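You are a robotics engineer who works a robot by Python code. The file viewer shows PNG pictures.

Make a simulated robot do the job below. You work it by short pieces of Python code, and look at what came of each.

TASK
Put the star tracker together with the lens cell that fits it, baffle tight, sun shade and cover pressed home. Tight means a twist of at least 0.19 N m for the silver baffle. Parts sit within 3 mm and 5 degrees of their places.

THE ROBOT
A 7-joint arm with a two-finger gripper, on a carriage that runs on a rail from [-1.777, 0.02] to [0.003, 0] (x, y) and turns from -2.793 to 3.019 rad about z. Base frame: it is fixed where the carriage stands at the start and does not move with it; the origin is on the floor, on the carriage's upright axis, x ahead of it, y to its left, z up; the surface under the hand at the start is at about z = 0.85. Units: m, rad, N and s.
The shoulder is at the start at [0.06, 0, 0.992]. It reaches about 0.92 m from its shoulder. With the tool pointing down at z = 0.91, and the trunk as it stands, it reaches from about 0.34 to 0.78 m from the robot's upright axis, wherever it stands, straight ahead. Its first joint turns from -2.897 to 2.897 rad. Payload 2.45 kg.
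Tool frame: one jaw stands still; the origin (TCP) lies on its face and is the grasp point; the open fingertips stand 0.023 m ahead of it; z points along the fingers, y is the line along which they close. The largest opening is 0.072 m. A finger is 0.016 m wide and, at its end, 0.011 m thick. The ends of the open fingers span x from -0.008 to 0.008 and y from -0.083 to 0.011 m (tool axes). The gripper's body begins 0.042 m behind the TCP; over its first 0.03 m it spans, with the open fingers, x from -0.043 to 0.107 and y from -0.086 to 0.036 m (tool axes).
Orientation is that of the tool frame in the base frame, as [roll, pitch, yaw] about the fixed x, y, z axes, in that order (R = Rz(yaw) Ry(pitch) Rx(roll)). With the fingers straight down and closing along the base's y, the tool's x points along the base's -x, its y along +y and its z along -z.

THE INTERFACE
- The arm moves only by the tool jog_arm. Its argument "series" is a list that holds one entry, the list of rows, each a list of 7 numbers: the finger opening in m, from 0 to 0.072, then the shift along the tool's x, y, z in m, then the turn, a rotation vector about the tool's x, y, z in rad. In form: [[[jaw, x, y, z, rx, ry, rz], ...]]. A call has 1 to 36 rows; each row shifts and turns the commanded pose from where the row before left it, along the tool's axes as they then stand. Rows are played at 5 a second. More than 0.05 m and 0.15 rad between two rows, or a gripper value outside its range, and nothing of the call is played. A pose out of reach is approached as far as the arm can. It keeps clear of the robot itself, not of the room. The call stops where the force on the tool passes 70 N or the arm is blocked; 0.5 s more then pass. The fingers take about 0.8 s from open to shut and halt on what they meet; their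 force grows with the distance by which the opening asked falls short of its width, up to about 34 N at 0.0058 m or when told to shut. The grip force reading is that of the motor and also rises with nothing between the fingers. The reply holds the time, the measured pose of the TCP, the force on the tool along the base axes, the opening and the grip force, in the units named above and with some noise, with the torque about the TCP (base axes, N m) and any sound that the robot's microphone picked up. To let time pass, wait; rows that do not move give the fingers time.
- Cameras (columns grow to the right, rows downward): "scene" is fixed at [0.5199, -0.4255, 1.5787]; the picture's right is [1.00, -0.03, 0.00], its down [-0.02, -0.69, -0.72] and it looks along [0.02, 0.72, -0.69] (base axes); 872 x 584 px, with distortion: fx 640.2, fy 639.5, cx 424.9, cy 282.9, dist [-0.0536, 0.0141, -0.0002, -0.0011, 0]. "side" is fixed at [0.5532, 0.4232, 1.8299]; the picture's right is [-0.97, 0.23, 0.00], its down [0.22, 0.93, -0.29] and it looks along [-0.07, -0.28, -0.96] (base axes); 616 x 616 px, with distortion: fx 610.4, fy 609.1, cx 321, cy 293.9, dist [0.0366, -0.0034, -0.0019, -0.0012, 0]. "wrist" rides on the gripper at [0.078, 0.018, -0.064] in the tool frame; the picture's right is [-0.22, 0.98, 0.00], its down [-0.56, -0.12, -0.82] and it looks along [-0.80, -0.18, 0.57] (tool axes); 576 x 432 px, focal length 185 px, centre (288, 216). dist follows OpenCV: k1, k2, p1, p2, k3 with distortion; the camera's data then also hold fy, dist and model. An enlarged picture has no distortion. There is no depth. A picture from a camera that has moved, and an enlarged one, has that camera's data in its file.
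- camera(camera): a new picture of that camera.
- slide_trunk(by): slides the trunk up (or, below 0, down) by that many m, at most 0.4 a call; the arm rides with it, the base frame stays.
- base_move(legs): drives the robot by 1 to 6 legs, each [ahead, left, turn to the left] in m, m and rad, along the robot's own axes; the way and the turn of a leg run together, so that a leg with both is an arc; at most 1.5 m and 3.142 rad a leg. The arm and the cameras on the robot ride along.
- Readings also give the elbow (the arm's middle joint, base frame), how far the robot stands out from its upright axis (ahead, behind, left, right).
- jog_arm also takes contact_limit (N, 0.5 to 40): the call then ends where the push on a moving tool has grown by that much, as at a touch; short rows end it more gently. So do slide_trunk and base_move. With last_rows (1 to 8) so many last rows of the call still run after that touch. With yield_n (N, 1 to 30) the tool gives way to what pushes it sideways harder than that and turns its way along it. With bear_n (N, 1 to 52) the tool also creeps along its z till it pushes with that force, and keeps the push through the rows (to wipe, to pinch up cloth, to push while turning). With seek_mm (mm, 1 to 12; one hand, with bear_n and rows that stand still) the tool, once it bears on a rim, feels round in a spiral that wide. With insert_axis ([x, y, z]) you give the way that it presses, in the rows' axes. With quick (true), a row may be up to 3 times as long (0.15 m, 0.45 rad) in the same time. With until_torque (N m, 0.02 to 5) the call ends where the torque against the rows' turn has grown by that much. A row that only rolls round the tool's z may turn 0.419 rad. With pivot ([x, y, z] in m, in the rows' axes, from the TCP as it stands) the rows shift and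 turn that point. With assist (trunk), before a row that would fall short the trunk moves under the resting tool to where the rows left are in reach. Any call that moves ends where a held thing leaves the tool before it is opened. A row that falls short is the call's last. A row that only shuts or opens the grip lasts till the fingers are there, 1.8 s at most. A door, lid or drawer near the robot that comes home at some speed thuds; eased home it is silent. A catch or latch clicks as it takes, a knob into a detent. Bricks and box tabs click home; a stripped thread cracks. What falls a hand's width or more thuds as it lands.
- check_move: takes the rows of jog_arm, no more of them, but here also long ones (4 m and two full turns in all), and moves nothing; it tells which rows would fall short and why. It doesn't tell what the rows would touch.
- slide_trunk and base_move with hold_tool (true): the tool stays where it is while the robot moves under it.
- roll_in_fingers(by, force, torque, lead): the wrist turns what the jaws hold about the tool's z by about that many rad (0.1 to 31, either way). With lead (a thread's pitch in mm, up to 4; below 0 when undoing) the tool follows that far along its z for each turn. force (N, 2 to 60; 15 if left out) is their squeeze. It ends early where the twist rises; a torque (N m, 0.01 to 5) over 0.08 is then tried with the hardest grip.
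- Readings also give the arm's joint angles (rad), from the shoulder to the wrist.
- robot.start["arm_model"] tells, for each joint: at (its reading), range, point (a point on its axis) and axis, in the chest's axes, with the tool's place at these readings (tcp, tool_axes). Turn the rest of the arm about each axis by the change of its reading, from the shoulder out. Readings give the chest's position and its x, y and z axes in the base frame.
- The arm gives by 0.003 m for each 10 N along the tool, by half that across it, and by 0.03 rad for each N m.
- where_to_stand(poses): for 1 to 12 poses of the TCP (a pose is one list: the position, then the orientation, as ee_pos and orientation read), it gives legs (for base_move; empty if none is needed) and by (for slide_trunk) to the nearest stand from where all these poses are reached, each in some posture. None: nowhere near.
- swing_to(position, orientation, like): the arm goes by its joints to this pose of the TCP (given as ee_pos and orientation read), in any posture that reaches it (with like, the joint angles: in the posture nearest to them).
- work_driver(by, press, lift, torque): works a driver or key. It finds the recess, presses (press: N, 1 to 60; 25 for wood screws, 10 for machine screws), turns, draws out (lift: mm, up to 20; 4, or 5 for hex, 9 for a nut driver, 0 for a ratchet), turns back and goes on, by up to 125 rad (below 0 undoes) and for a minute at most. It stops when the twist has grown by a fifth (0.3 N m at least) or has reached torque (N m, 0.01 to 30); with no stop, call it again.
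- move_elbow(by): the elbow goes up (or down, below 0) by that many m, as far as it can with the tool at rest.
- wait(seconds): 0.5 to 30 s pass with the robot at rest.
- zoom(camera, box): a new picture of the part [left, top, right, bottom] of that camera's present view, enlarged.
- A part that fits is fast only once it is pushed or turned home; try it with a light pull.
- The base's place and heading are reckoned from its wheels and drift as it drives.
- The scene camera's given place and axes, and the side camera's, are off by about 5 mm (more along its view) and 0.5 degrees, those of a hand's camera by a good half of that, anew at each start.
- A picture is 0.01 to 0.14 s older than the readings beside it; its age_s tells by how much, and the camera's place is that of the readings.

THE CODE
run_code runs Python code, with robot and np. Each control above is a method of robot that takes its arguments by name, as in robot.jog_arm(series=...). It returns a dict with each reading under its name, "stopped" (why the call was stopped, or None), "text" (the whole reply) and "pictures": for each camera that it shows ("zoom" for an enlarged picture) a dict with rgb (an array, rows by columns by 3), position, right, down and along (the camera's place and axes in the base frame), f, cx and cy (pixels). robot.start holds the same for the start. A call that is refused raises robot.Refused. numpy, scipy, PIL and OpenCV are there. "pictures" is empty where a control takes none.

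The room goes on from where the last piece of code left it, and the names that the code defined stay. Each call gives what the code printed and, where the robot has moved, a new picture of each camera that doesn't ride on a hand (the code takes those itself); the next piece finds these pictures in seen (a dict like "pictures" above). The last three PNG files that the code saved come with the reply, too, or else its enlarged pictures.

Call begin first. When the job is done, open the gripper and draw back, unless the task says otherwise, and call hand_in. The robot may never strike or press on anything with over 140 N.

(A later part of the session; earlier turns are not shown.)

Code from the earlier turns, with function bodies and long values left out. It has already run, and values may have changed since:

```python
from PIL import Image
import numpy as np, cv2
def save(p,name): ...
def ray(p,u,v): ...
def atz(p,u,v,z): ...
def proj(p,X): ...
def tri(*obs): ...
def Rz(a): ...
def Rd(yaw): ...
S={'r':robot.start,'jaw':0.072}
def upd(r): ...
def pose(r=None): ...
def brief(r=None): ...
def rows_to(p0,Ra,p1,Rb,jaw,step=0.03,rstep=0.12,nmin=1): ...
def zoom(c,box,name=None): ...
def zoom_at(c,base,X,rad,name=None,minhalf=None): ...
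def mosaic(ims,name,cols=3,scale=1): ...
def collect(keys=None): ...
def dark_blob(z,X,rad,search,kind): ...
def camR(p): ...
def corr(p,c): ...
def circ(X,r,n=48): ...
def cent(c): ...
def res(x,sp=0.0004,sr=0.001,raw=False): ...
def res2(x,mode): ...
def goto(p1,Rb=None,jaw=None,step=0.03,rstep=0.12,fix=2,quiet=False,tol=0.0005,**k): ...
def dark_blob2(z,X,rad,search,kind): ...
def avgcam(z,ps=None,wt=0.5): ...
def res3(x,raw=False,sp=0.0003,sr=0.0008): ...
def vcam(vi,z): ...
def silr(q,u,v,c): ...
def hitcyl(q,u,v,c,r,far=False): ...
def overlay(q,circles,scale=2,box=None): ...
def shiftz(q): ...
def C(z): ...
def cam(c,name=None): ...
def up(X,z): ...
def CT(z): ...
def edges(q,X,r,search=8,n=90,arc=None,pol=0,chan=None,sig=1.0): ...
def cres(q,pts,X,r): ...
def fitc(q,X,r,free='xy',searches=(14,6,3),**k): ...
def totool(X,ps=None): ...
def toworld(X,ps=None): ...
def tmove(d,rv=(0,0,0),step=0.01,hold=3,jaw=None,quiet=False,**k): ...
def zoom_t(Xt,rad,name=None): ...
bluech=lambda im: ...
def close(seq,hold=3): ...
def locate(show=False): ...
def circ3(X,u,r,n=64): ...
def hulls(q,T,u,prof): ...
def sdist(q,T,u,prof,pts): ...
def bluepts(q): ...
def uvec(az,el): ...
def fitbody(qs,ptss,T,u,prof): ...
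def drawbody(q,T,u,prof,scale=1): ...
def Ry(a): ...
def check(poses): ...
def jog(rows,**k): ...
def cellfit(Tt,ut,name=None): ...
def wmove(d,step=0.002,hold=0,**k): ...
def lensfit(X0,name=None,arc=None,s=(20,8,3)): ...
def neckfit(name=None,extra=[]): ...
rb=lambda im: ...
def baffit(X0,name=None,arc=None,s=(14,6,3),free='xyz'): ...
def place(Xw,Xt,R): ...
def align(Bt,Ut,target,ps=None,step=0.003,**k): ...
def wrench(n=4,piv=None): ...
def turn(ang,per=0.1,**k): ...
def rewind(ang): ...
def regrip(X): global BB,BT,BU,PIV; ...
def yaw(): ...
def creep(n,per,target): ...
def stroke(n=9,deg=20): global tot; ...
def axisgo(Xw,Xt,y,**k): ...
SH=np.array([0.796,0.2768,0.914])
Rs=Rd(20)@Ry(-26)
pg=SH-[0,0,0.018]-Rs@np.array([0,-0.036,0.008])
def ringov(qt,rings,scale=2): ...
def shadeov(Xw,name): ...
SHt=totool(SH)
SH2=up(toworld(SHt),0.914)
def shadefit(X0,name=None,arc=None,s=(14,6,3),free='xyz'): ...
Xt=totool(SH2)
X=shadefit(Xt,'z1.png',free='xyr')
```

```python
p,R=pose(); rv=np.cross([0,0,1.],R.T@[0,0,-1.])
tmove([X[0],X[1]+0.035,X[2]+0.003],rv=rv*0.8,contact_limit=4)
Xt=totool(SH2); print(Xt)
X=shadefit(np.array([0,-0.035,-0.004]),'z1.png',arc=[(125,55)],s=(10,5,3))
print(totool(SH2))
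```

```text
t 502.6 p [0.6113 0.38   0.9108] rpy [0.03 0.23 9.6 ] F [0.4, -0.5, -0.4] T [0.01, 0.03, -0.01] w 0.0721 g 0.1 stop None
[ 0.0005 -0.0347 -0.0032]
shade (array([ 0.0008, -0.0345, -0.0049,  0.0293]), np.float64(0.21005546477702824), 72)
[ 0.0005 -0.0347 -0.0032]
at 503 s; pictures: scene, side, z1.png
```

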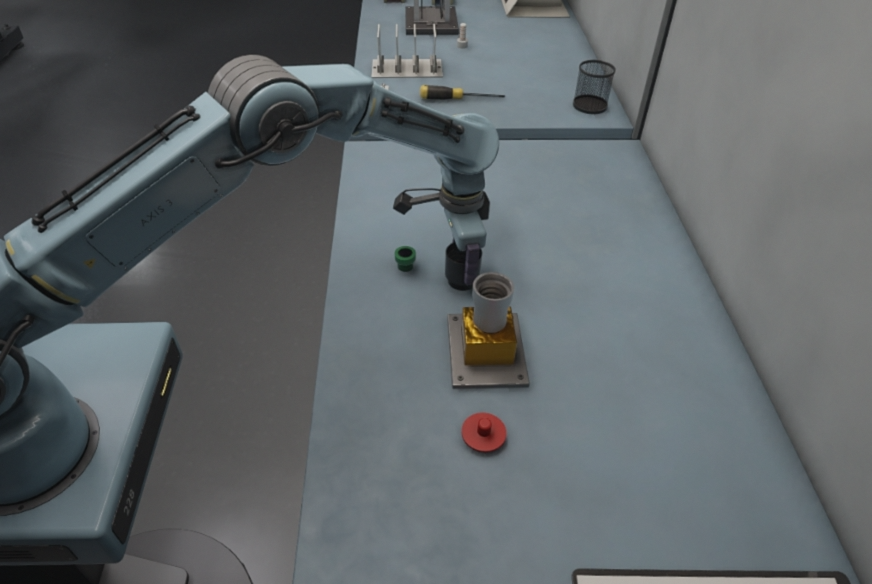

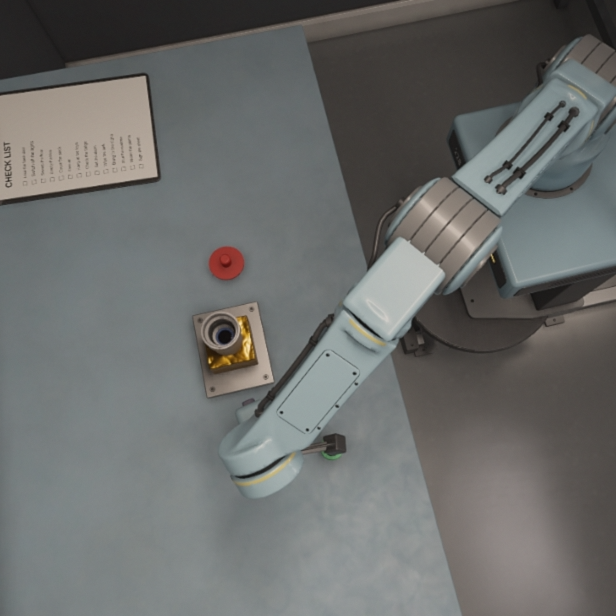

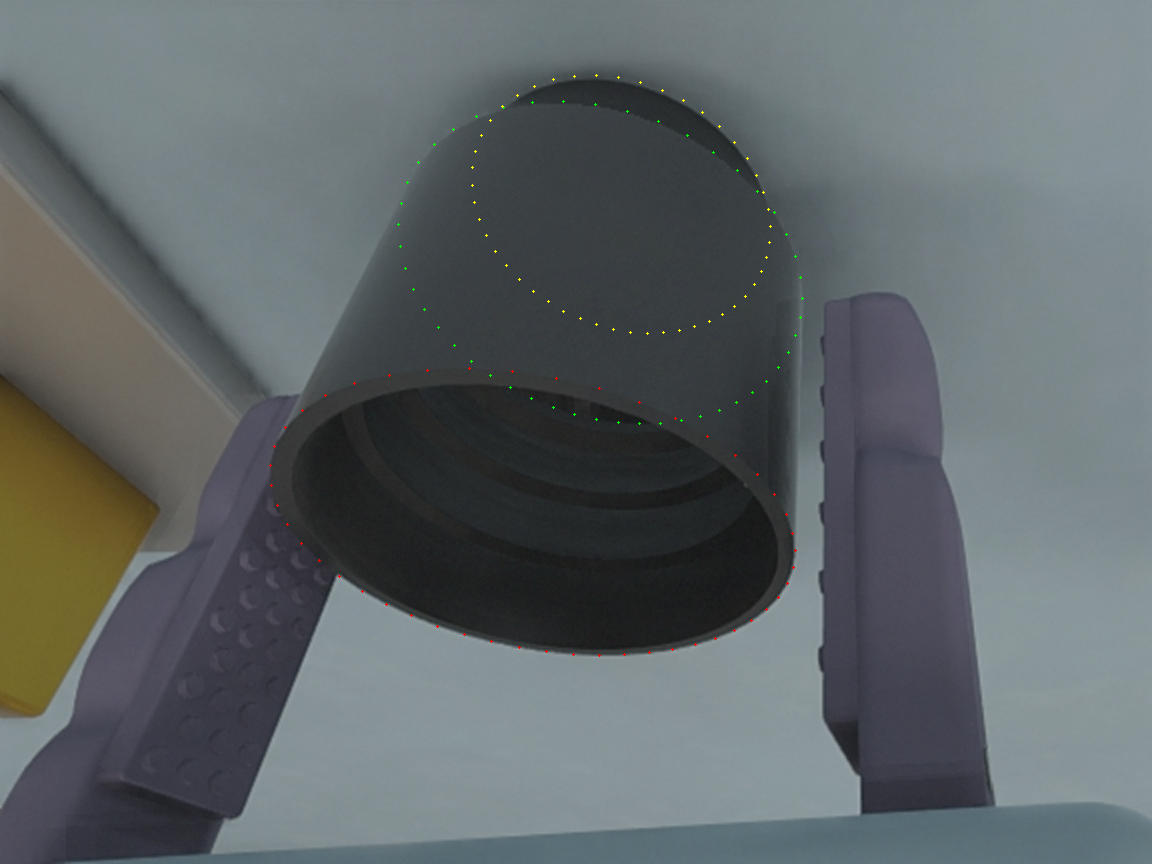

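```python
tmove([X[0]*0.7,X[1]+0.0298,0],step=0.003)
close([0.068,0.064,0.060,0.056,0.052,0.0])
SU=pose()[1].T@[0,0,-1.]; print('axis at grip',SU)
tmove([0,0,-0.015],step=0.004)
ST=shadefit(np.array([0,-0.029,-0.005]),'z1.png',arc=[(135,45)],s=(10,5,3))
SB=ST+0.0645*SU
goto(place([0.63,0.30,0.90],SB,Rd(0)),Rd(0),step=0.008,fix=0)
goto(place([0.635,0.285,1.0],SB,Rd(0)),Rd(0),step=0.008,fix=0)
goto(place([0.640,0.1923,0.998],SB,Rd(0)),Rd(0),step=0.008,fix=0); print(S['r']['joint angles'])
X=shadefit(ST,arc=[(135,45)],s=(6,3))
ps=locate(); print('bottom',toworld(SB,ps),'axis',ps[1]@SU)
BTW=np.array([0.6398,0.1923,0.9866])
Bt=totool(BTW,ps); z=zoom_t(Bt-[0,0,0.01],0.045); qt=CT(z); uz=ps[1].T@[0,0,1.]
Image.fromarray(ringov(qt,[(Bt,uz,0.0274),(ST+0.046*SU,SU,0.0293),(SB,SU,0.0235)])).save('z2.png')
za=zoom('scene',[417,225,563,323]); qa=C(za); UZ=[0,0,1.]
Image.fromarray(ringov(qa,[(BTW,UZ,0.0274),(toworld(ST+0.046*SU,ps),UZ,0.0293),(toworld(SB,ps),UZ,0.0235),(toworld(ST,ps),UZ,0.0293)])[:,500:1400]).save('z3.png')
```

```text
t 503.7 p [0.61   0.3766 0.9115] rpy [0.03 0.23 9.6 ] F [-0.7, 0.2, 0.3] T [0.01, 0.01, 0.01] w 0.0721 g 0.0 stop None
t 506.1 p [0.61   0.3762 0.9116] rpy [-0.09  0.23  9.6 ] F [0.7, 0.3, 2.5] T [-0.05, 0.02, -0.03] w 0.058 g 32.6 stop None
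axis at grip [-0.004   0.0016  1.    ]
t 507.6 p [0.6108 0.3758 0.9269] rpy [0.03 0.23 9.6 ] F [-0.3, -0.9, -0.4] T [0.01, 0.0, -0.01] w 0.058 g 32.5 stop None
shade (array([-0.0037, -0.0306, -0.0017,  0.0293]), np.float64(0.40866506453118323), 61)
t 509.9 p [0.6267 0.3298 0.9607] rpy [0.26 0.17 0.38] F [0.9, -0.3, -0.8] T [0.01, 0.0, 0.0] w 0.058 g 32.9 stop None
t 513.2 p [0.6299 0.3156 1.0652] rpy [-0.09  0.06  0.03] F [0.4, 0.3, -1.3] T [0.01, 0.02, -0.04] w 0.058 g 31.9 stop None
t 516.3 p [0.6355 0.2239 1.0612] rpy [-0.09  0.06  0.03] F [0.0, 0.1, -1.3] T [0.03, 0.0, 0.03] w 0.058 g 31.8 stop None
[-0.414, 0.771, -0.082, 1.255, -0.309, 1.321, -0.042]
shade (array([-0.0036, -0.0305, -0.0017,  0.0293]), np.float64(0.3500961807132683), 60)
locate ['s1', 's3', 's4'] d mm [-0.0546 -0.796  -1.2461] mrad [-0.6311  0.1753 -1.1362] rms 0.09755521303518931
bottom [0.6393 0.1924 0.9972] axis [ 0.0028 -0.0006 -1.    ]
at 516 s; pictures: scene, side, z1.png, z2.png, z3.png
```

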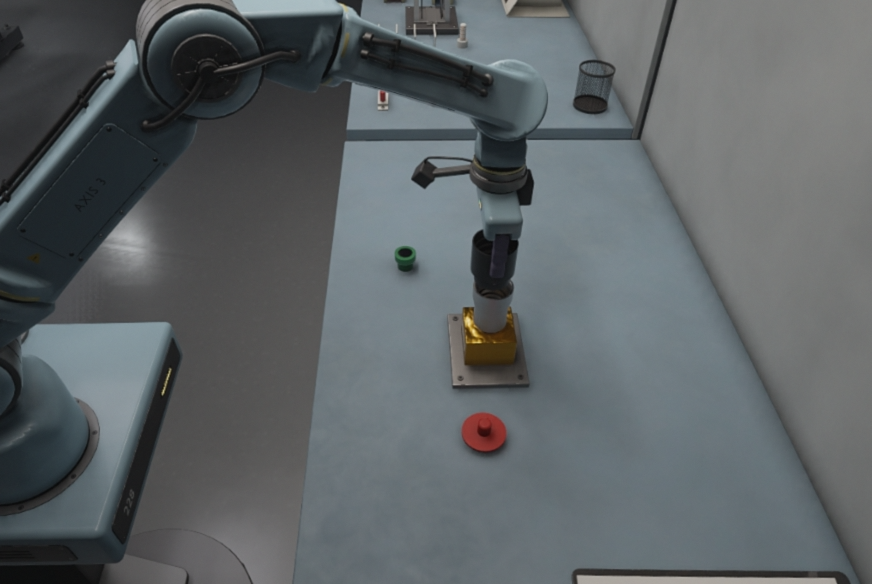

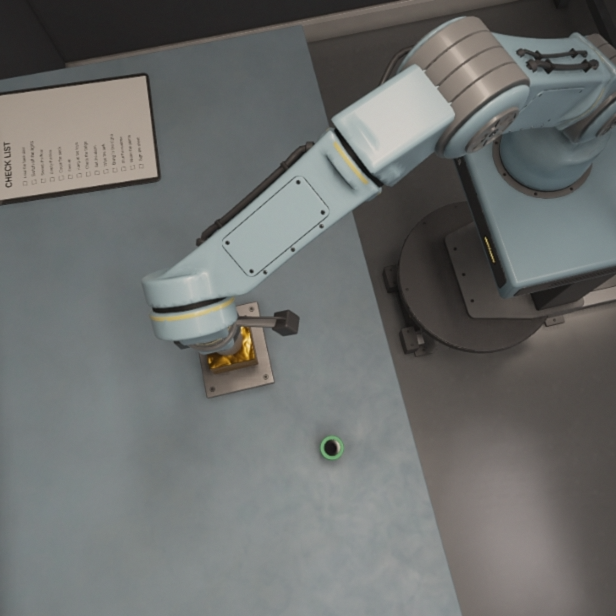

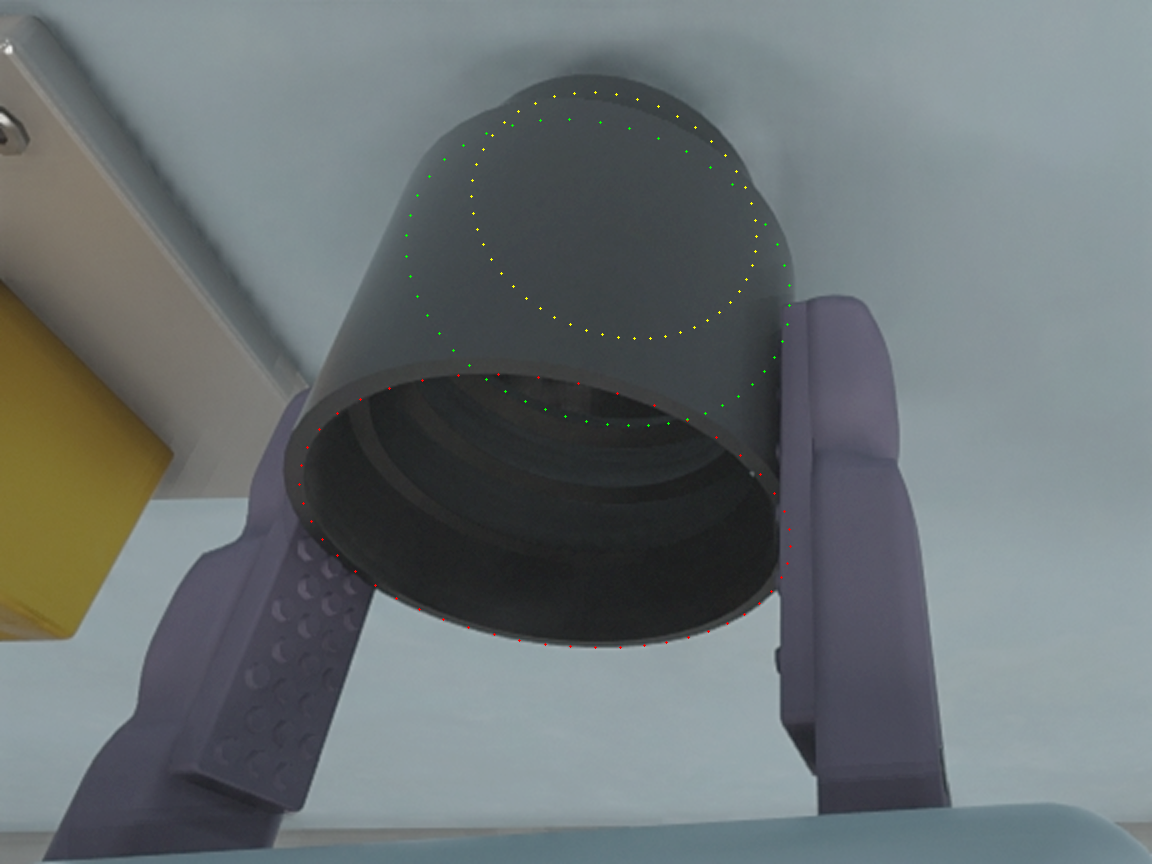

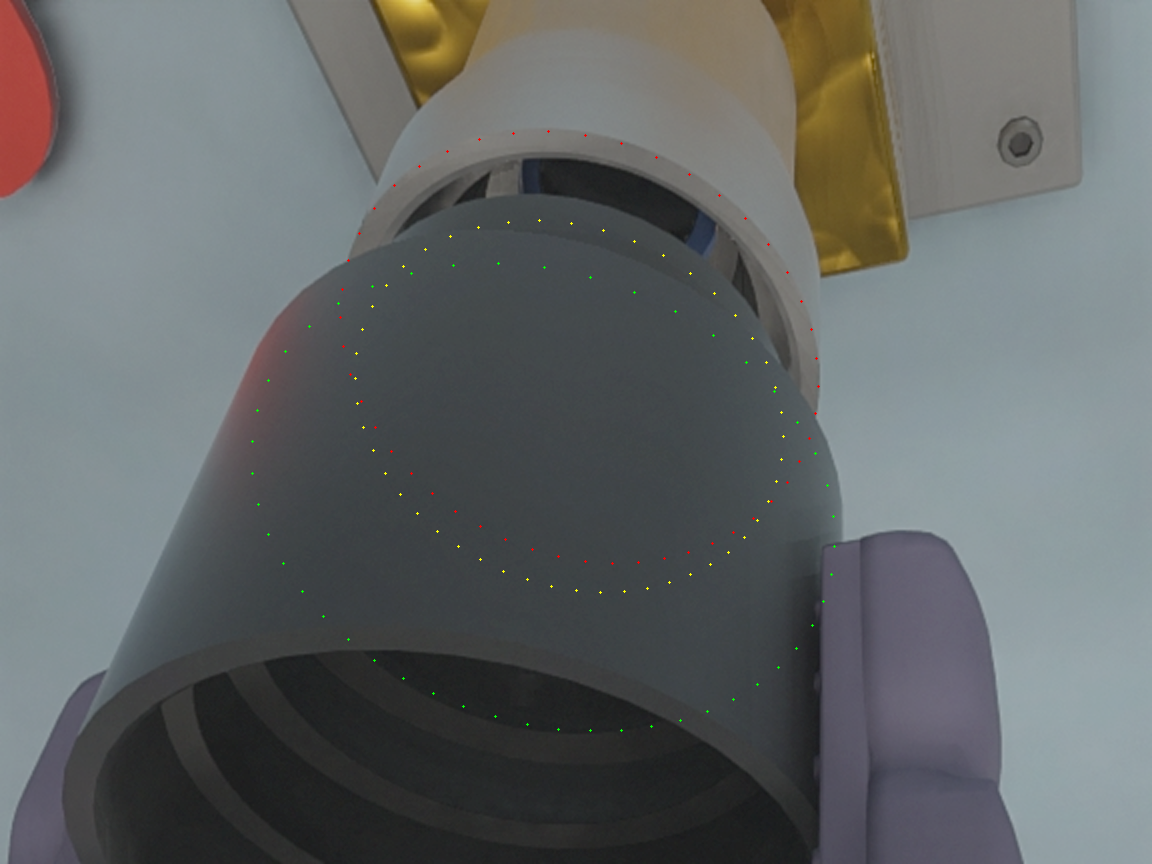

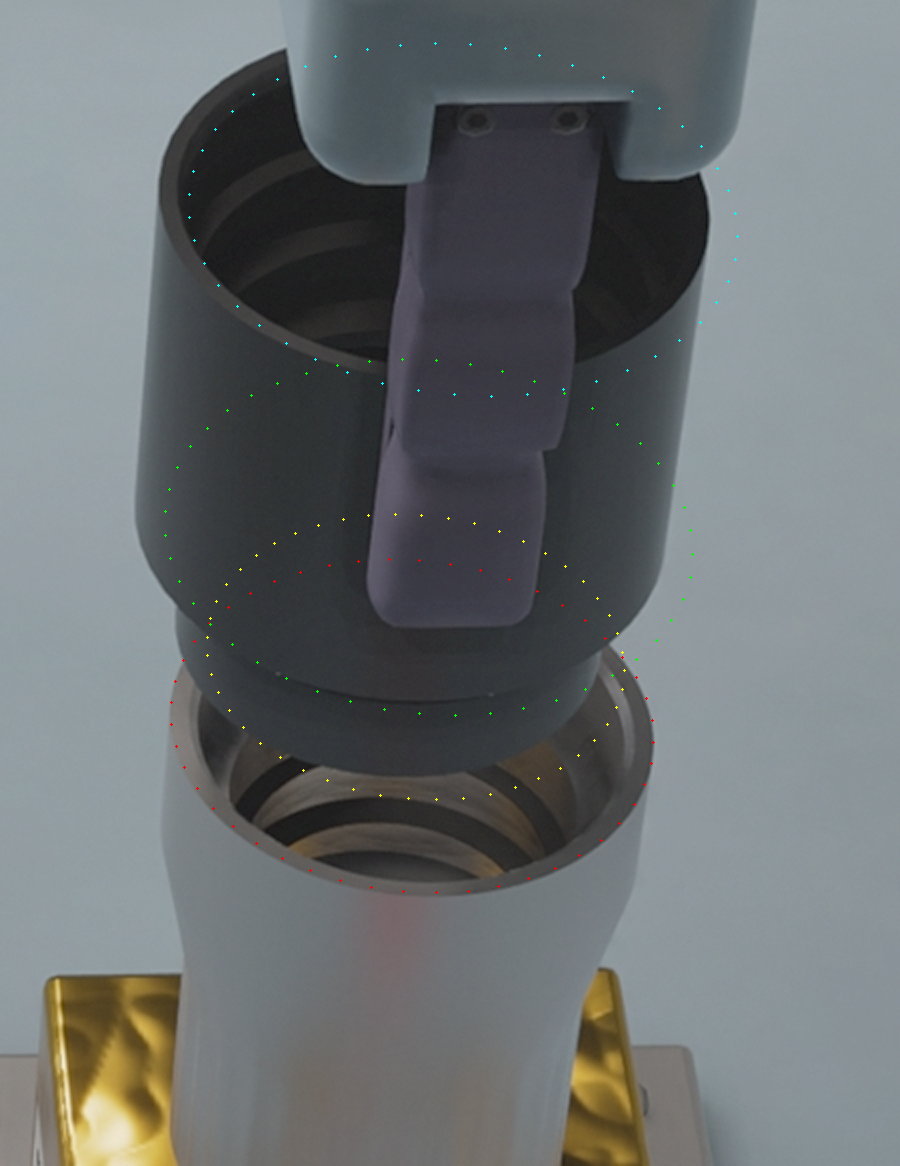

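```python
z=zoom_t(np.array([0,-0.029,0.012]),0.055); qt=CT(z)
f=fitc(qt,[-0.0002,-0.029,-0.0045],0.0293,'xyz',searches=(3.5,2.5,2.5),pol=0,arc=[(135,45)]); print(f)
f2=fitc(qt,f[0][:3],0.0275,'r',searches=(4,2.5),pol=1,arc=[(270,45)]); print('inner',f2)
ST=f[0][:3]; SB=ST+0.0645*SU
Image.fromarray(ringov(qt,[(ST,SU,0.0293),(ST+0.046*SU,SU,0.0293),(SB,SU,0.0235)])).save('z1.png')
print('bottom',toworld(SB,ps))
Image.fromarray(ringov(qa,[(BTW,UZ,0.0274),(toworld(ST+0.046*SU,ps),UZ,0.0293),(toworld(SB,ps),UZ,0.0235),(toworld(ST,ps),UZ,0.0293)])[:,500:1400]).save('z3.png')
```

```text
(array([ 0.    , -0.029 , -0.0035,  0.0293]), np.float64(0.2255299143205429), 62)
inner (array([ 0.    , -0.029 , -0.0035,  0.0273]), np.float64(0.04082027312315925), 29)
bottom [0.6356 0.1941 0.9991]
at 516 s; pictures: z1.png, z3.png
```

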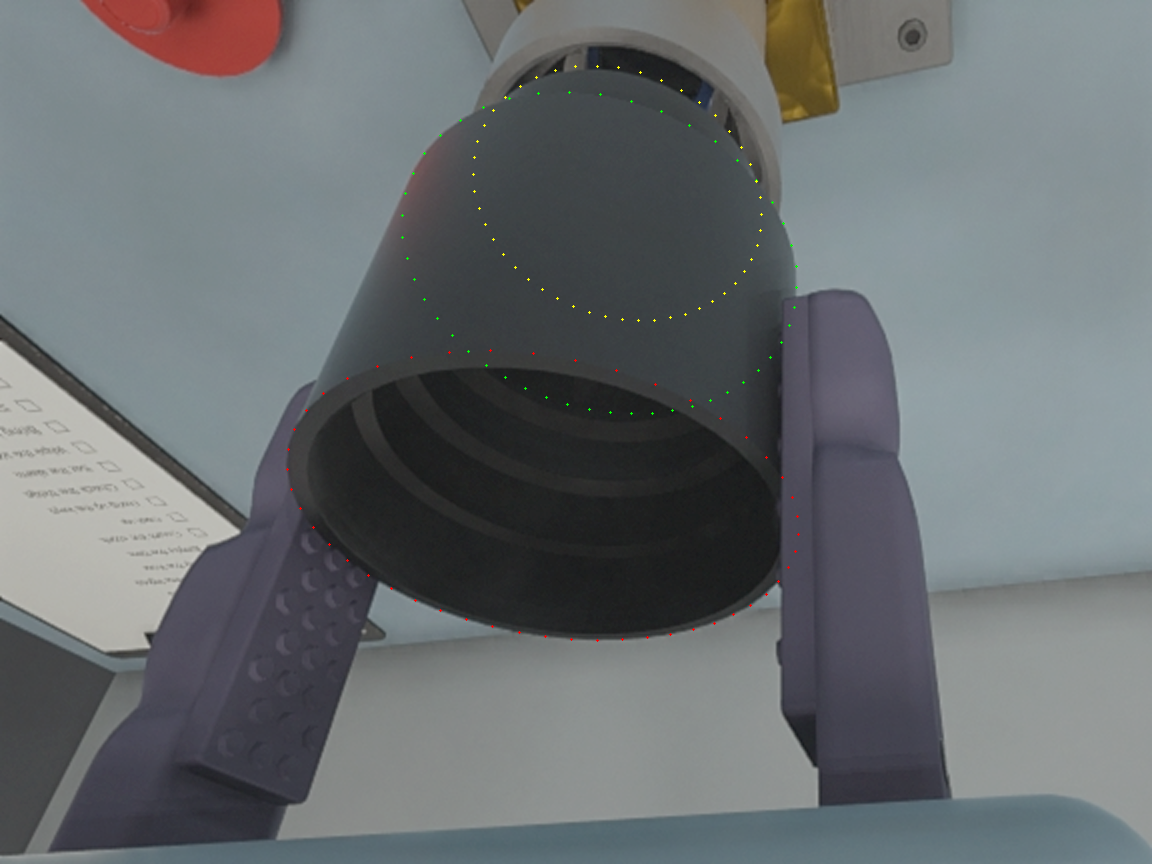

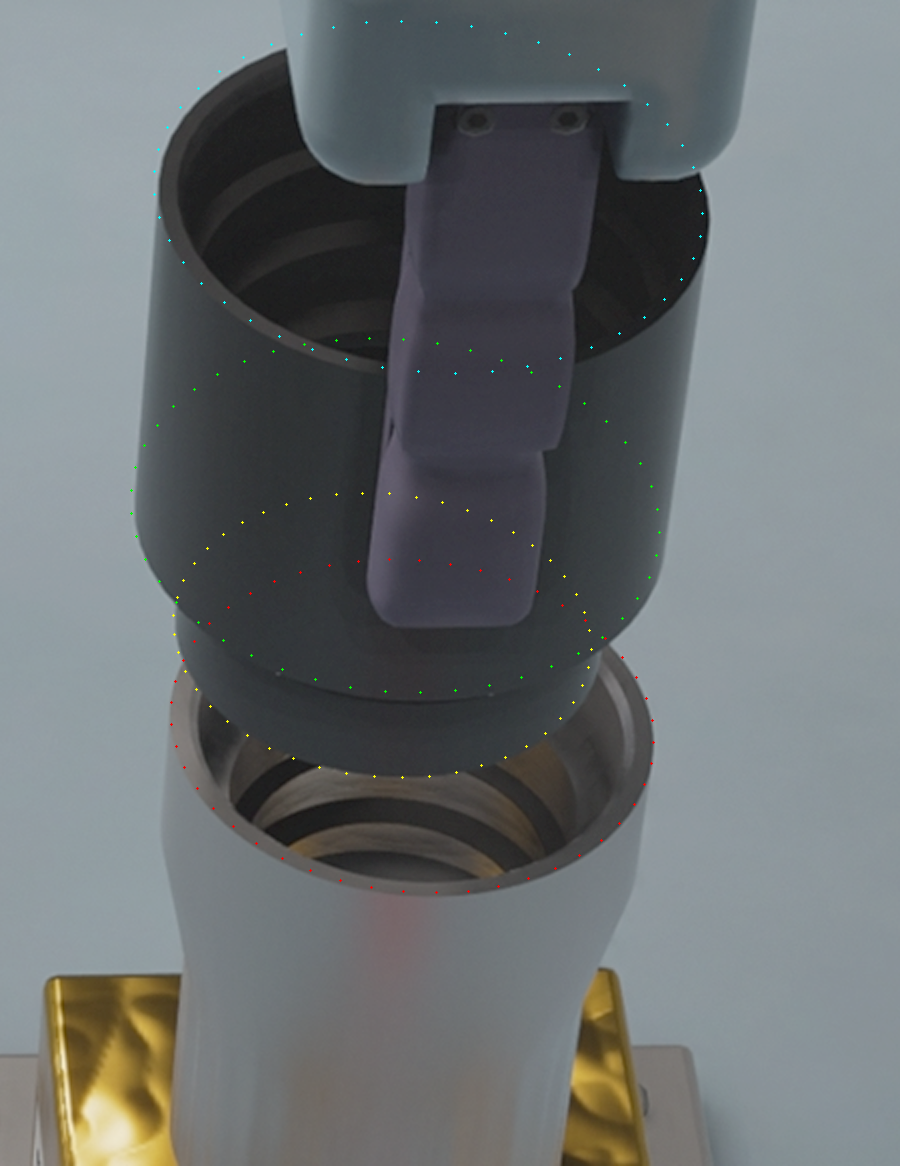

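```python
ST=ST+[-0.0004,-0.0001,0.0002]; SB=ST+0.064*SU
align(SB,SU,up(BTW,0.990),ps)
ps=locate(); print('bottom',toworld(SB,ps),'axis',ps[1]@SU)
if np.linalg.norm((toworld(SB,ps)-BTW)[:2])>0.0005:
    align(SB,SU,up(BTW,0.989),ps); ps=locate(); print('bottom',toworld(SB,ps),'axis',ps[1]@SU)
def shadeview(ps,name):
    za=zoom('scene',[417,225,563,323]); qa=C(za)
    Image.fromarray(ringov(qa,[(BTW,UZ,0.0274),(toworld(ST+0.046*SU,ps),UZ,0.0293),(toworld(SB,ps),UZ,0.0235),(toworld(ST,ps),UZ,0.0293)])[:,500:1400]).save(name)
shadeview(ps,'z3.png')
```

```text
at [0.636  0.194  0.9994] axis [ 0.0028 -0.0006 -1.    ] move [-0.004  -0.0017  0.0093] [-0.0006  0.0028 -0.    ]
t 517.8 p [0.6393 0.2224 1.0512] rpy [-0.09  0.11  0.03] F [-0.4, -0.9, -0.9] T [0.04, 0.02, -0.03] w 0.058 g 32.5 stop None
locate ['s1', 's3', 's4'] d mm [-0.1781 -0.629  -0.3286] mrad [-0.4571  0.1082 -1.2243] rms 0.04725609945461731
bottom [0.6396 0.1926 0.9903] axis [ 0.0019 -0.0005 -1.    ]
at 518 s; pictures: scene, side, z3.png
```

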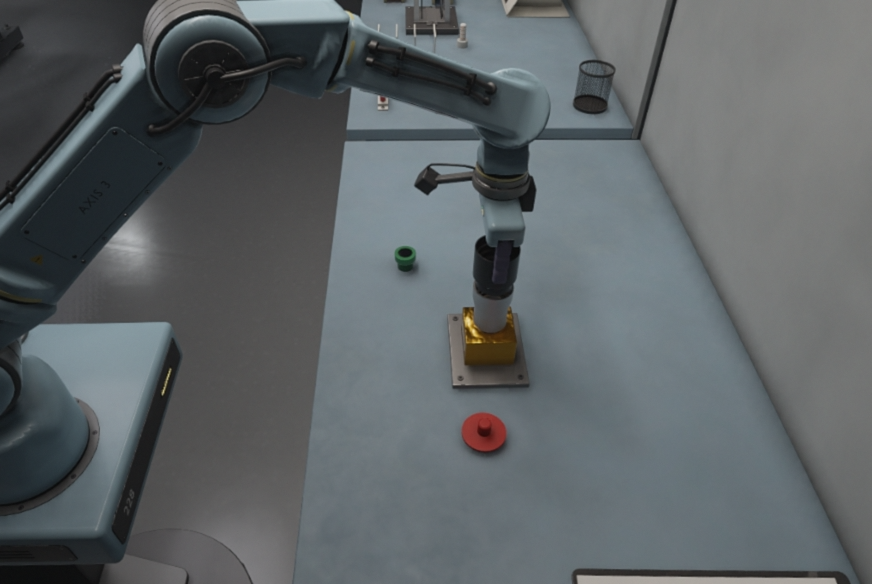

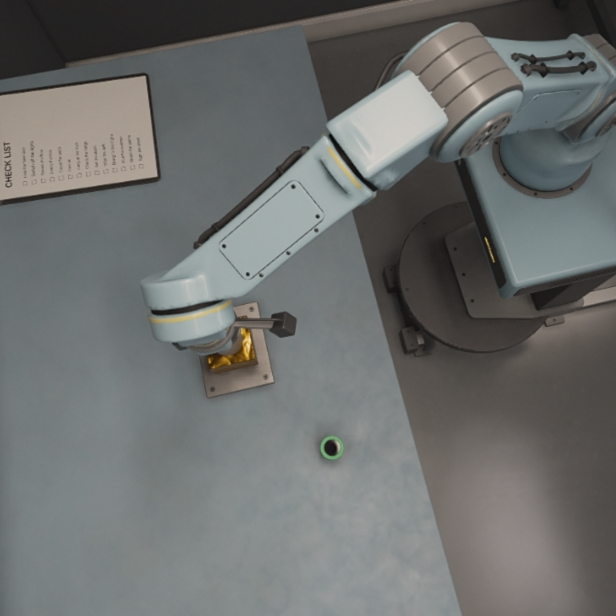

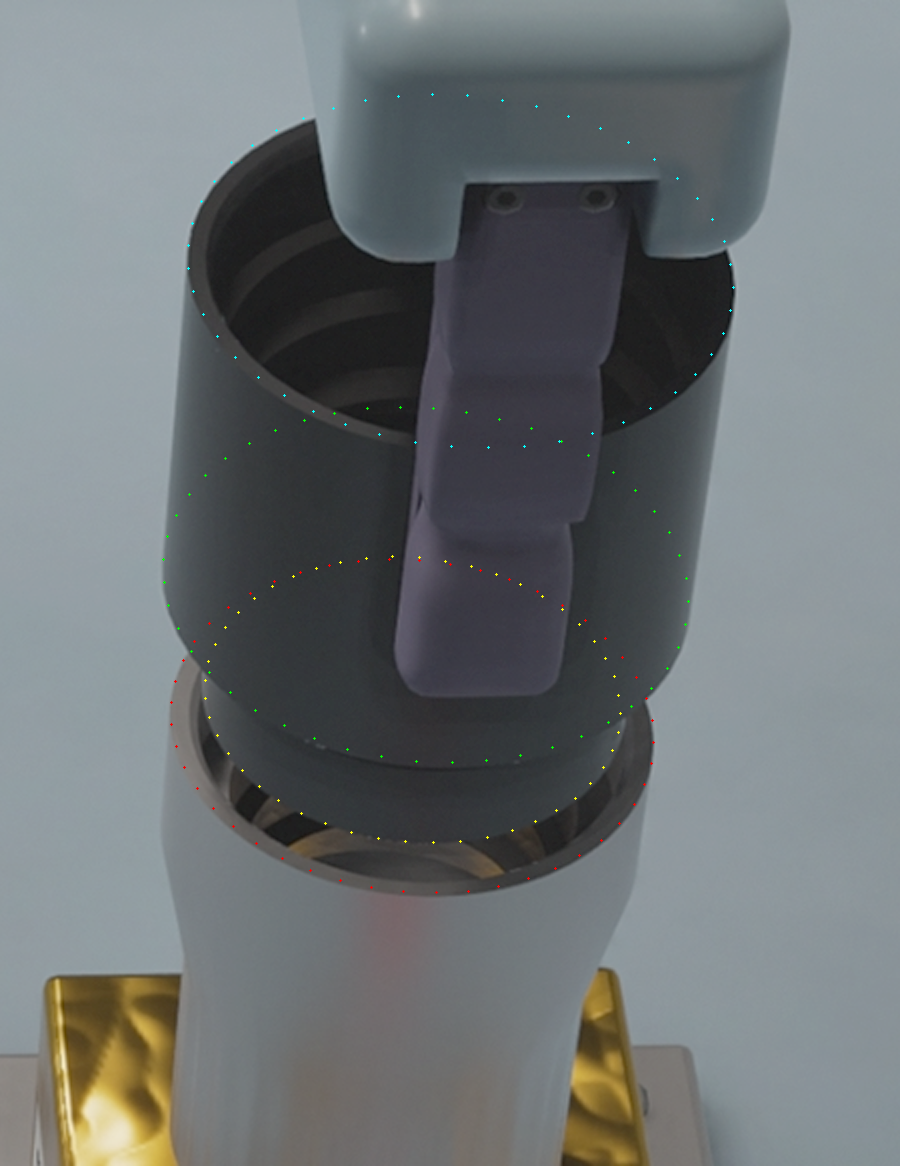

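```python
def heard(r):
    h=[l for l in r['text'].split('\n') if 'heard' in l]
    if h: print(h)
r=wmove([0.0001,-0.0002,-0.020],step=0.0008,hold=2,contact_limit=6); heard(r)
ps=locate(); print('bottom',toworld(SB,ps),'axis',ps[1]@SU)
shadeview(ps,'z3.png')
```

```text
t 523.2 p [0.6398 0.2226 1.0357] rpy [-0.09  0.11  0.03] F [0.0, -1.0, 0.4] T [0.1, 0.04, 0.0] w 0.058 g 32.1 stop stopped in row 25: the force on the tool changed by as much as was asked; the commanded pose now lies on the row's line, as far along as the tool got
['heard: snap']
locate ['s1', 's3', 's4'] d mm [-0.5292 -0.7637 -0.5952] mrad [-0.2087  0.1605 -1.1954] rms 0.08596270430215458
bottom [0.6397 0.1927 0.9745] axis [ 0.0018 -0.0002 -1.    ]
at 523 s; pictures: scene, side, z3.png
```

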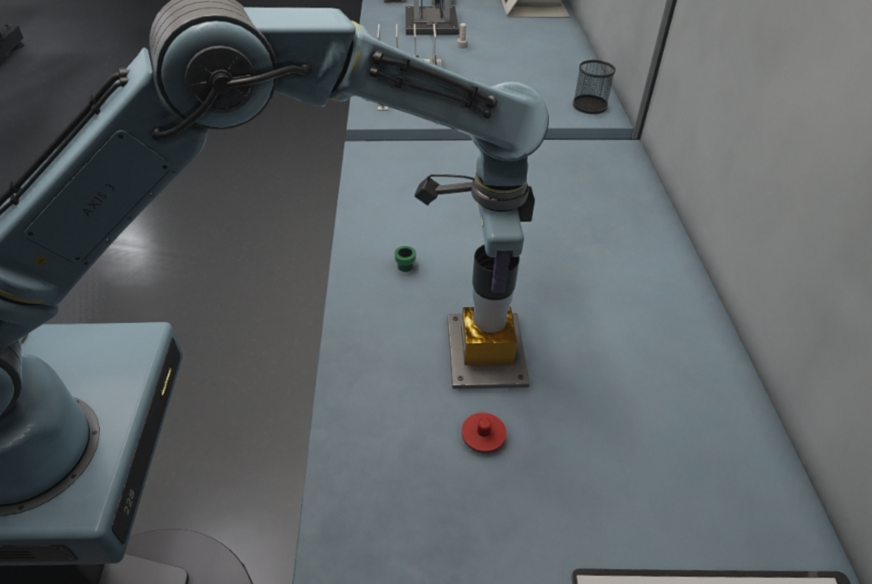

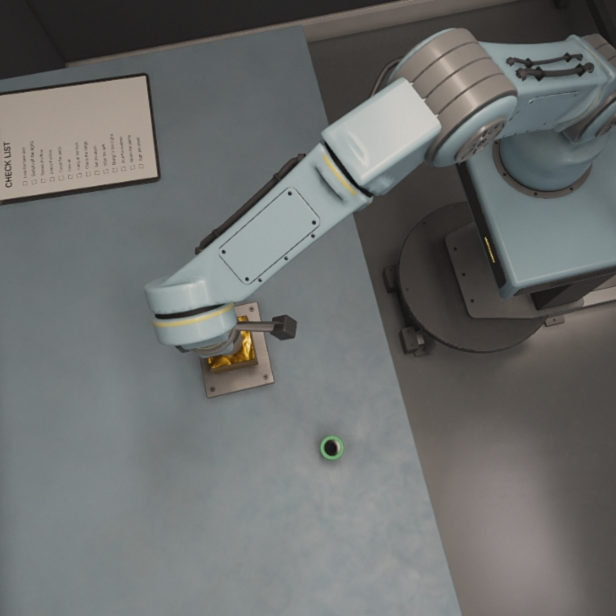

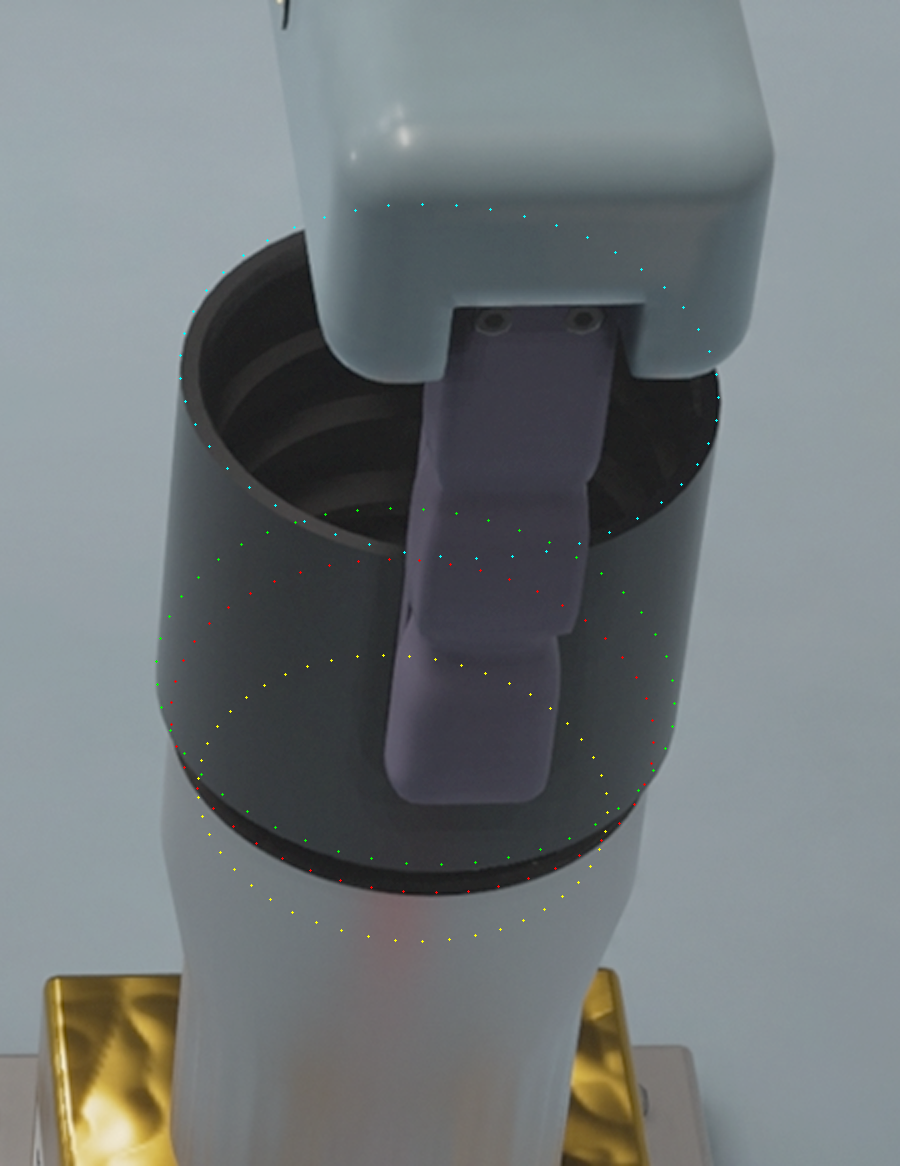

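```python
for i in range(8):
    r=wmove([0,0,-0.001],step=0.0005,hold=3); heard(r)
    if r['mean force'][2]>15: break
ps=locate(); print('bottom',toworld(SB,ps),'axis',ps[1]@SU)
for i in range(14):
    r=wmove([0,0,0.0012 if r['mean force'][2]>5 else 0.0006],step=0.0006,hold=3,quiet=True); heard(r); print(r['ee_pos'],r['mean force'])
    if r['mean force'][2]<-3.0: break
ps=locate(); print('bottom',toworld(SB,ps),'axis',ps[1]@SU)
shadeview(ps,'z3.png')
```

```text
t 524.3 p [0.6399 0.2225 1.0357] rpy [0.03 0.11 0.03] F [-1.6, 1.0, 0.5] T [0.09, 0.03, -0.03] w 0.058 g 32.7 stop None
t 525.6 p [0.6399 0.2226 1.0357] rpy [-0.09  0.11  0.03] F [-2.6, -0.3, 5.6] T [0.05, 0.07, 0.0] w 0.058 g 32.3 stop None
t 526.7 p [0.6398 0.2226 1.0357] rpy [-0.09  0.11  0.03] F [0.4, 1.2, 8.2] T [0.01, 0.07, 0.02] w 0.058 g 32.3 stop None
t 527.8 p [0.6398 0.2227 1.0357] rpy [-0.09  0.11  0.03] F [0.4, -1.6, 9.6] T [0.02, 0.15, -0.01] w 0.058 g 32.2 stop None
t 528.9 p [0.6398 0.2226 1.0357] rpy [-0.09  0.06  0.03] F [1.3, 2.0, 10.2] T [-0.01, 0.11, 0.01] w 0.058 g 32.5 stop None
t 530.0 p [0.6397 0.2226 1.0356] rpy [-0.09 -0.06  0.03] F [2.6, 0.7, 13.3] T [-0.01, 0.11, 0.02] w 0.058 g 32.3 stop None
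t 531.3 p [0.6398 0.2226 1.0356] rpy [-0.09  0.06  0.03] F [1.1, 0.0, 13.3] T [-0.05, 0.14, 0.06] w 0.058 g 32.6 stop None
t 532.4 p [0.6397 0.2226 1.0356] rpy [-0.21 -0.06  0.03] F [0.6, 2.6, 17.7] T [-0.1, 0.2, 0.02] w 0.058 g 32.7 stop None
locate ['s1', 's3', 's4'] d mm [-0.5183 -0.7764 -0.6697] mrad [-0.3723  0.1895 -0.4692] rms 0.07138420088481351
bottom [0.6399 0.1926 0.9744] axis [ 0.0048 -0.0024 -1.    ]
[0.6398, 0.2226, 1.0356] [-2.37, 1.88, 15.71]
[0.6398, 0.2226, 1.0356] [0.41, 2.34, 11.36]
[0.6398, 0.2226, 1.0356] [0.22, 2.47, 9.72]
[0.6398, 0.2226, 1.0356] [-0.72, 0.19, 5.68]
[0.6399, 0.2226, 1.0356] [-3.14, 0.04, 4.25]
[0.6399, 0.2226, 1.0356] [-3.13, -0.21, 4.09]
[0.6399, 0.2226, 1.0356] [-3.27, -0.54, 4.23]
[0.6399, 0.2226, 1.0356] [-3.15, -0.27, 1.89]
[0.6399, 0.2225, 1.0356] [-2.54, 1.54, 0.41]
[0.6399, 0.2226, 1.0356] [-3.08, 0.01, -1.6]
[0.6399, 0.2226, 1.0356] [-0.77, 0.0, -2.31]
[0.6399, 0.2225, 1.0356] [-0.82, 2.03, -5.38]
locate ['s1', 's3', 's4'] d mm [-0.5172 -0.9112 -0.5836] mrad [-0.3403 -0.0495 -0.5805] rms 0.10598021635574757
bottom [0.6399 0.1925 0.9744] axis [ 0.003  -0.0003 -1.    ]
at 544 s; pictures: scene, side, z3.png
```

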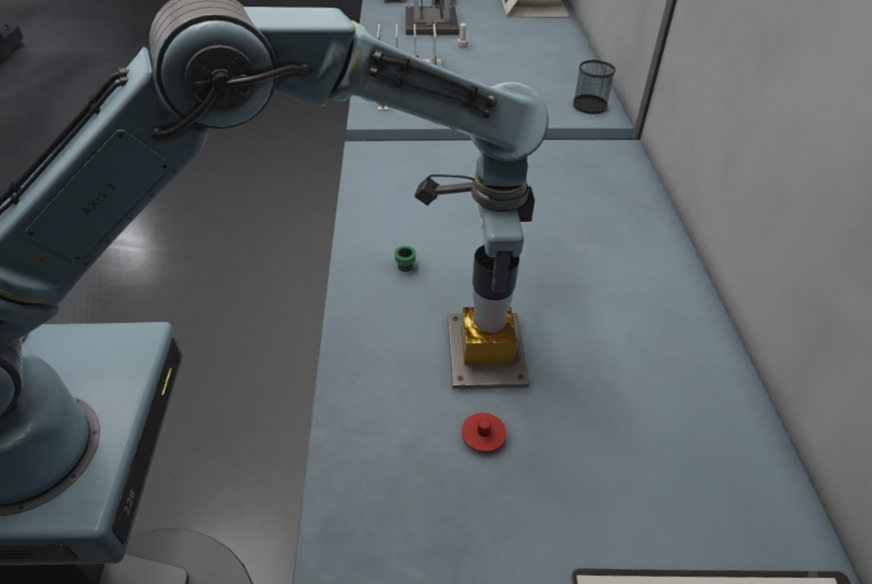

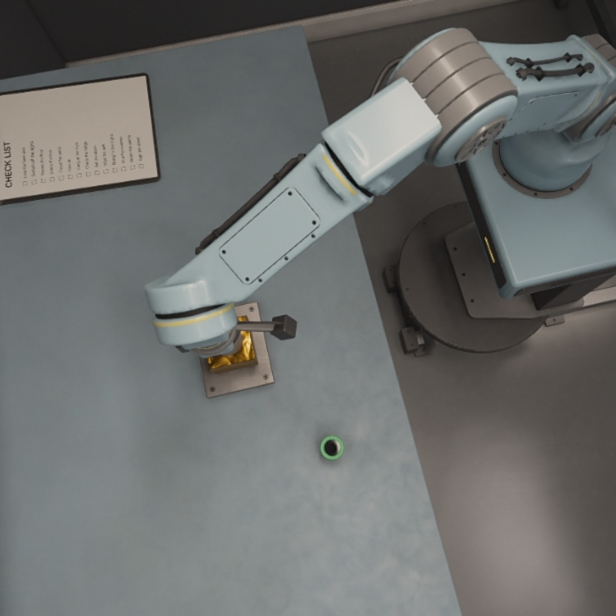

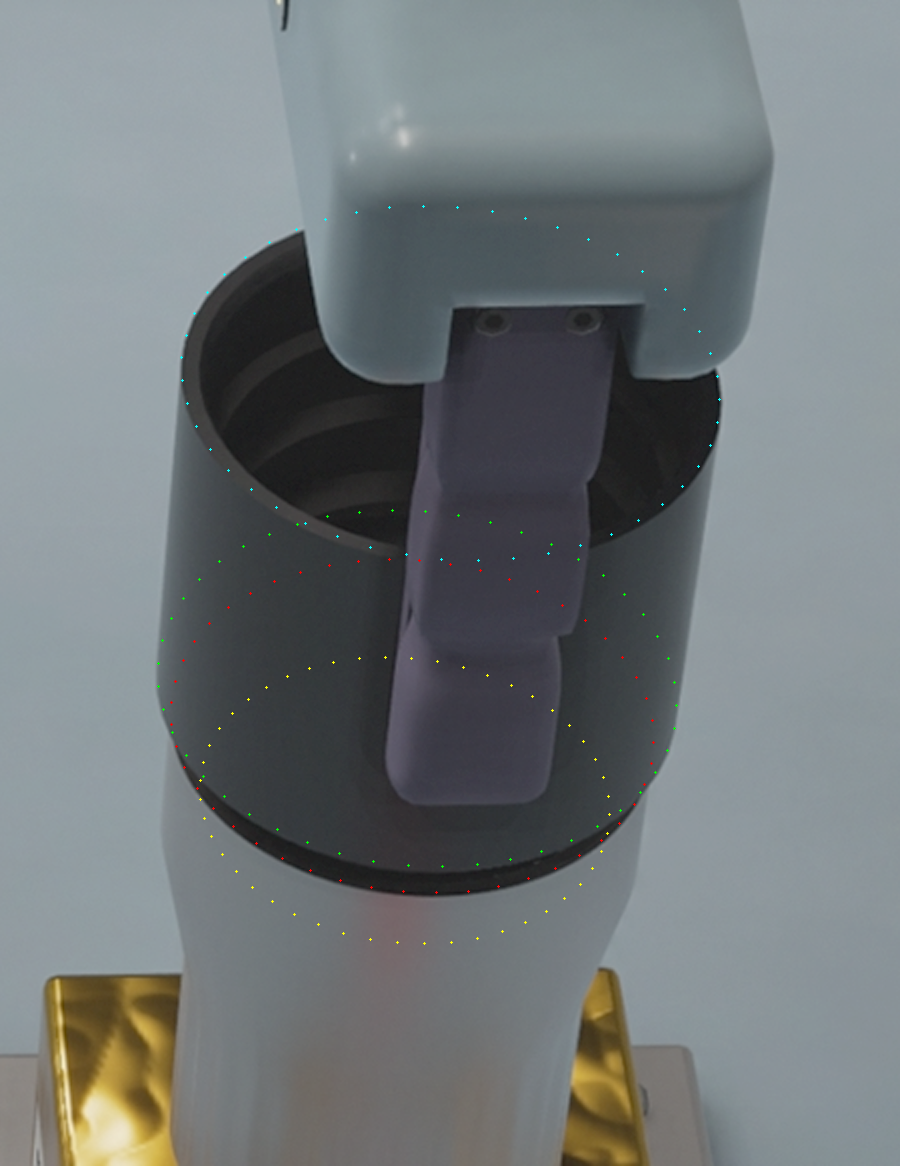

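```python
wmove([0,0,-0.0015],step=0.0008,hold=2)
close([0.052,0.058,0.064,0.068,0.072],hold=1); tmove([0,0.006,0],step=0.003,hold=2)
r=wmove([0,0,0.052],step=0.01,hold=2,contact_limit=5); heard(r)
ps=locate(); X=shadefit(totool(up(BTW,1.0385),ps),'z1.png',s=(4,2.5,2.5)); STW=toworld(X,ps); print('shade top',STW)
goto([0.6205,0.060,1.088],Rd(0),fix=0)
goto([0.6205,0.045+0.014,0.925],Rd(0),jaw=0.04,fix=1,step=0.02)
COV=np.array([0.6205,0.045,0.860])
red=lambda im:(im[...,0]-im[...,1])
def covfit(X0,name=None,arc=None,s=(8,4,2.5),free='xyz',r=0.030):
    z=zoom_t(np.array(X0),0.042); qt=CT(z); f=fitc(qt,X0,r,free,searches=s,pol=-1,chan=red,arc=arc); print('cover',f)
    X=f[0][:3]; uz=[0,0,1.]
    if name: Image.fromarray(ringov(qt,[(X,uz,f[0][3]),(X+[0,0,0.003],uz,f[0][3]),(X-[0,0,0.021],uz,0.0075),(X,uz,0.009)])).save(name)
    return X
Xt=totool(COV); print(Xt); X=covfit(Xt,'z2.png',free='xyr',arc=[(70,290)])
```

```text
t 545.1 p [0.6398 0.2225 1.0356] rpy [-0.09  0.06  0.03] F [-0.4, 2.8, -1.4] T [0.02, 0.0, 0.0] w 0.058 g 32.5 stop None
t 547.1 p [0.6396 0.2228 1.0362] rpy [ 0.15 -0.11 -0.32] F [0.9, 3.6, -1.4] T [0.05, -0.04, -0.02] w 0.0719 g 0.1 stop None
t 548.0 p [0.6392 0.2265 1.0364] rpy [ 0.15 -0.06 -0.38] F [1.2, -0.5, 0.3] T [0.01, -0.05, -0.01] w 0.0719 g 0.1 stop None
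t 550.7 p [0.6398 0.229  1.0887] rpy [ 0.15 -0.06 -0.38] F [-0.4, 0.2, -0.2] T [0.0, 0.01, -0.01] w 0.0719 g 0.0 stop None
locate ['s1', 's3', 's4'] d mm [-1.1841 -1.0456 -0.0845] mrad [ 0.0073 -1.2046  2.6375] rms 0.9590202171500186
shade (array([-0.0006, -0.0355,  0.0492,  0.0293]), np.float64(0.24323146390970804), 90)
shade top [0.6392 0.1926 1.0393]
t 552.6 p [0.6225 0.0577 1.0836] rpy [-0.26 -0.06  0.09] F [0.5, 0.4, 0.4] T [-0.02, 0.01, 0.02] w 0.0719 g 0.0 stop None
t 555.9 p [0.6191 0.0601 0.9249] rpy [-0.26 -0.11  0.09] F [0.5, 0.4, -0.1] T [-0.01, 0.0, -0.02] w 0.04 g 0.1 stop None
[-0.0012 -0.0148  0.065 ]
cover (array([-0.0013, -0.0145,  0.065 ,  0.0301]), np.float64(0.23996627018708416), 51)
at 556 s; pictures: scene, side, z1.png, z2.png
```

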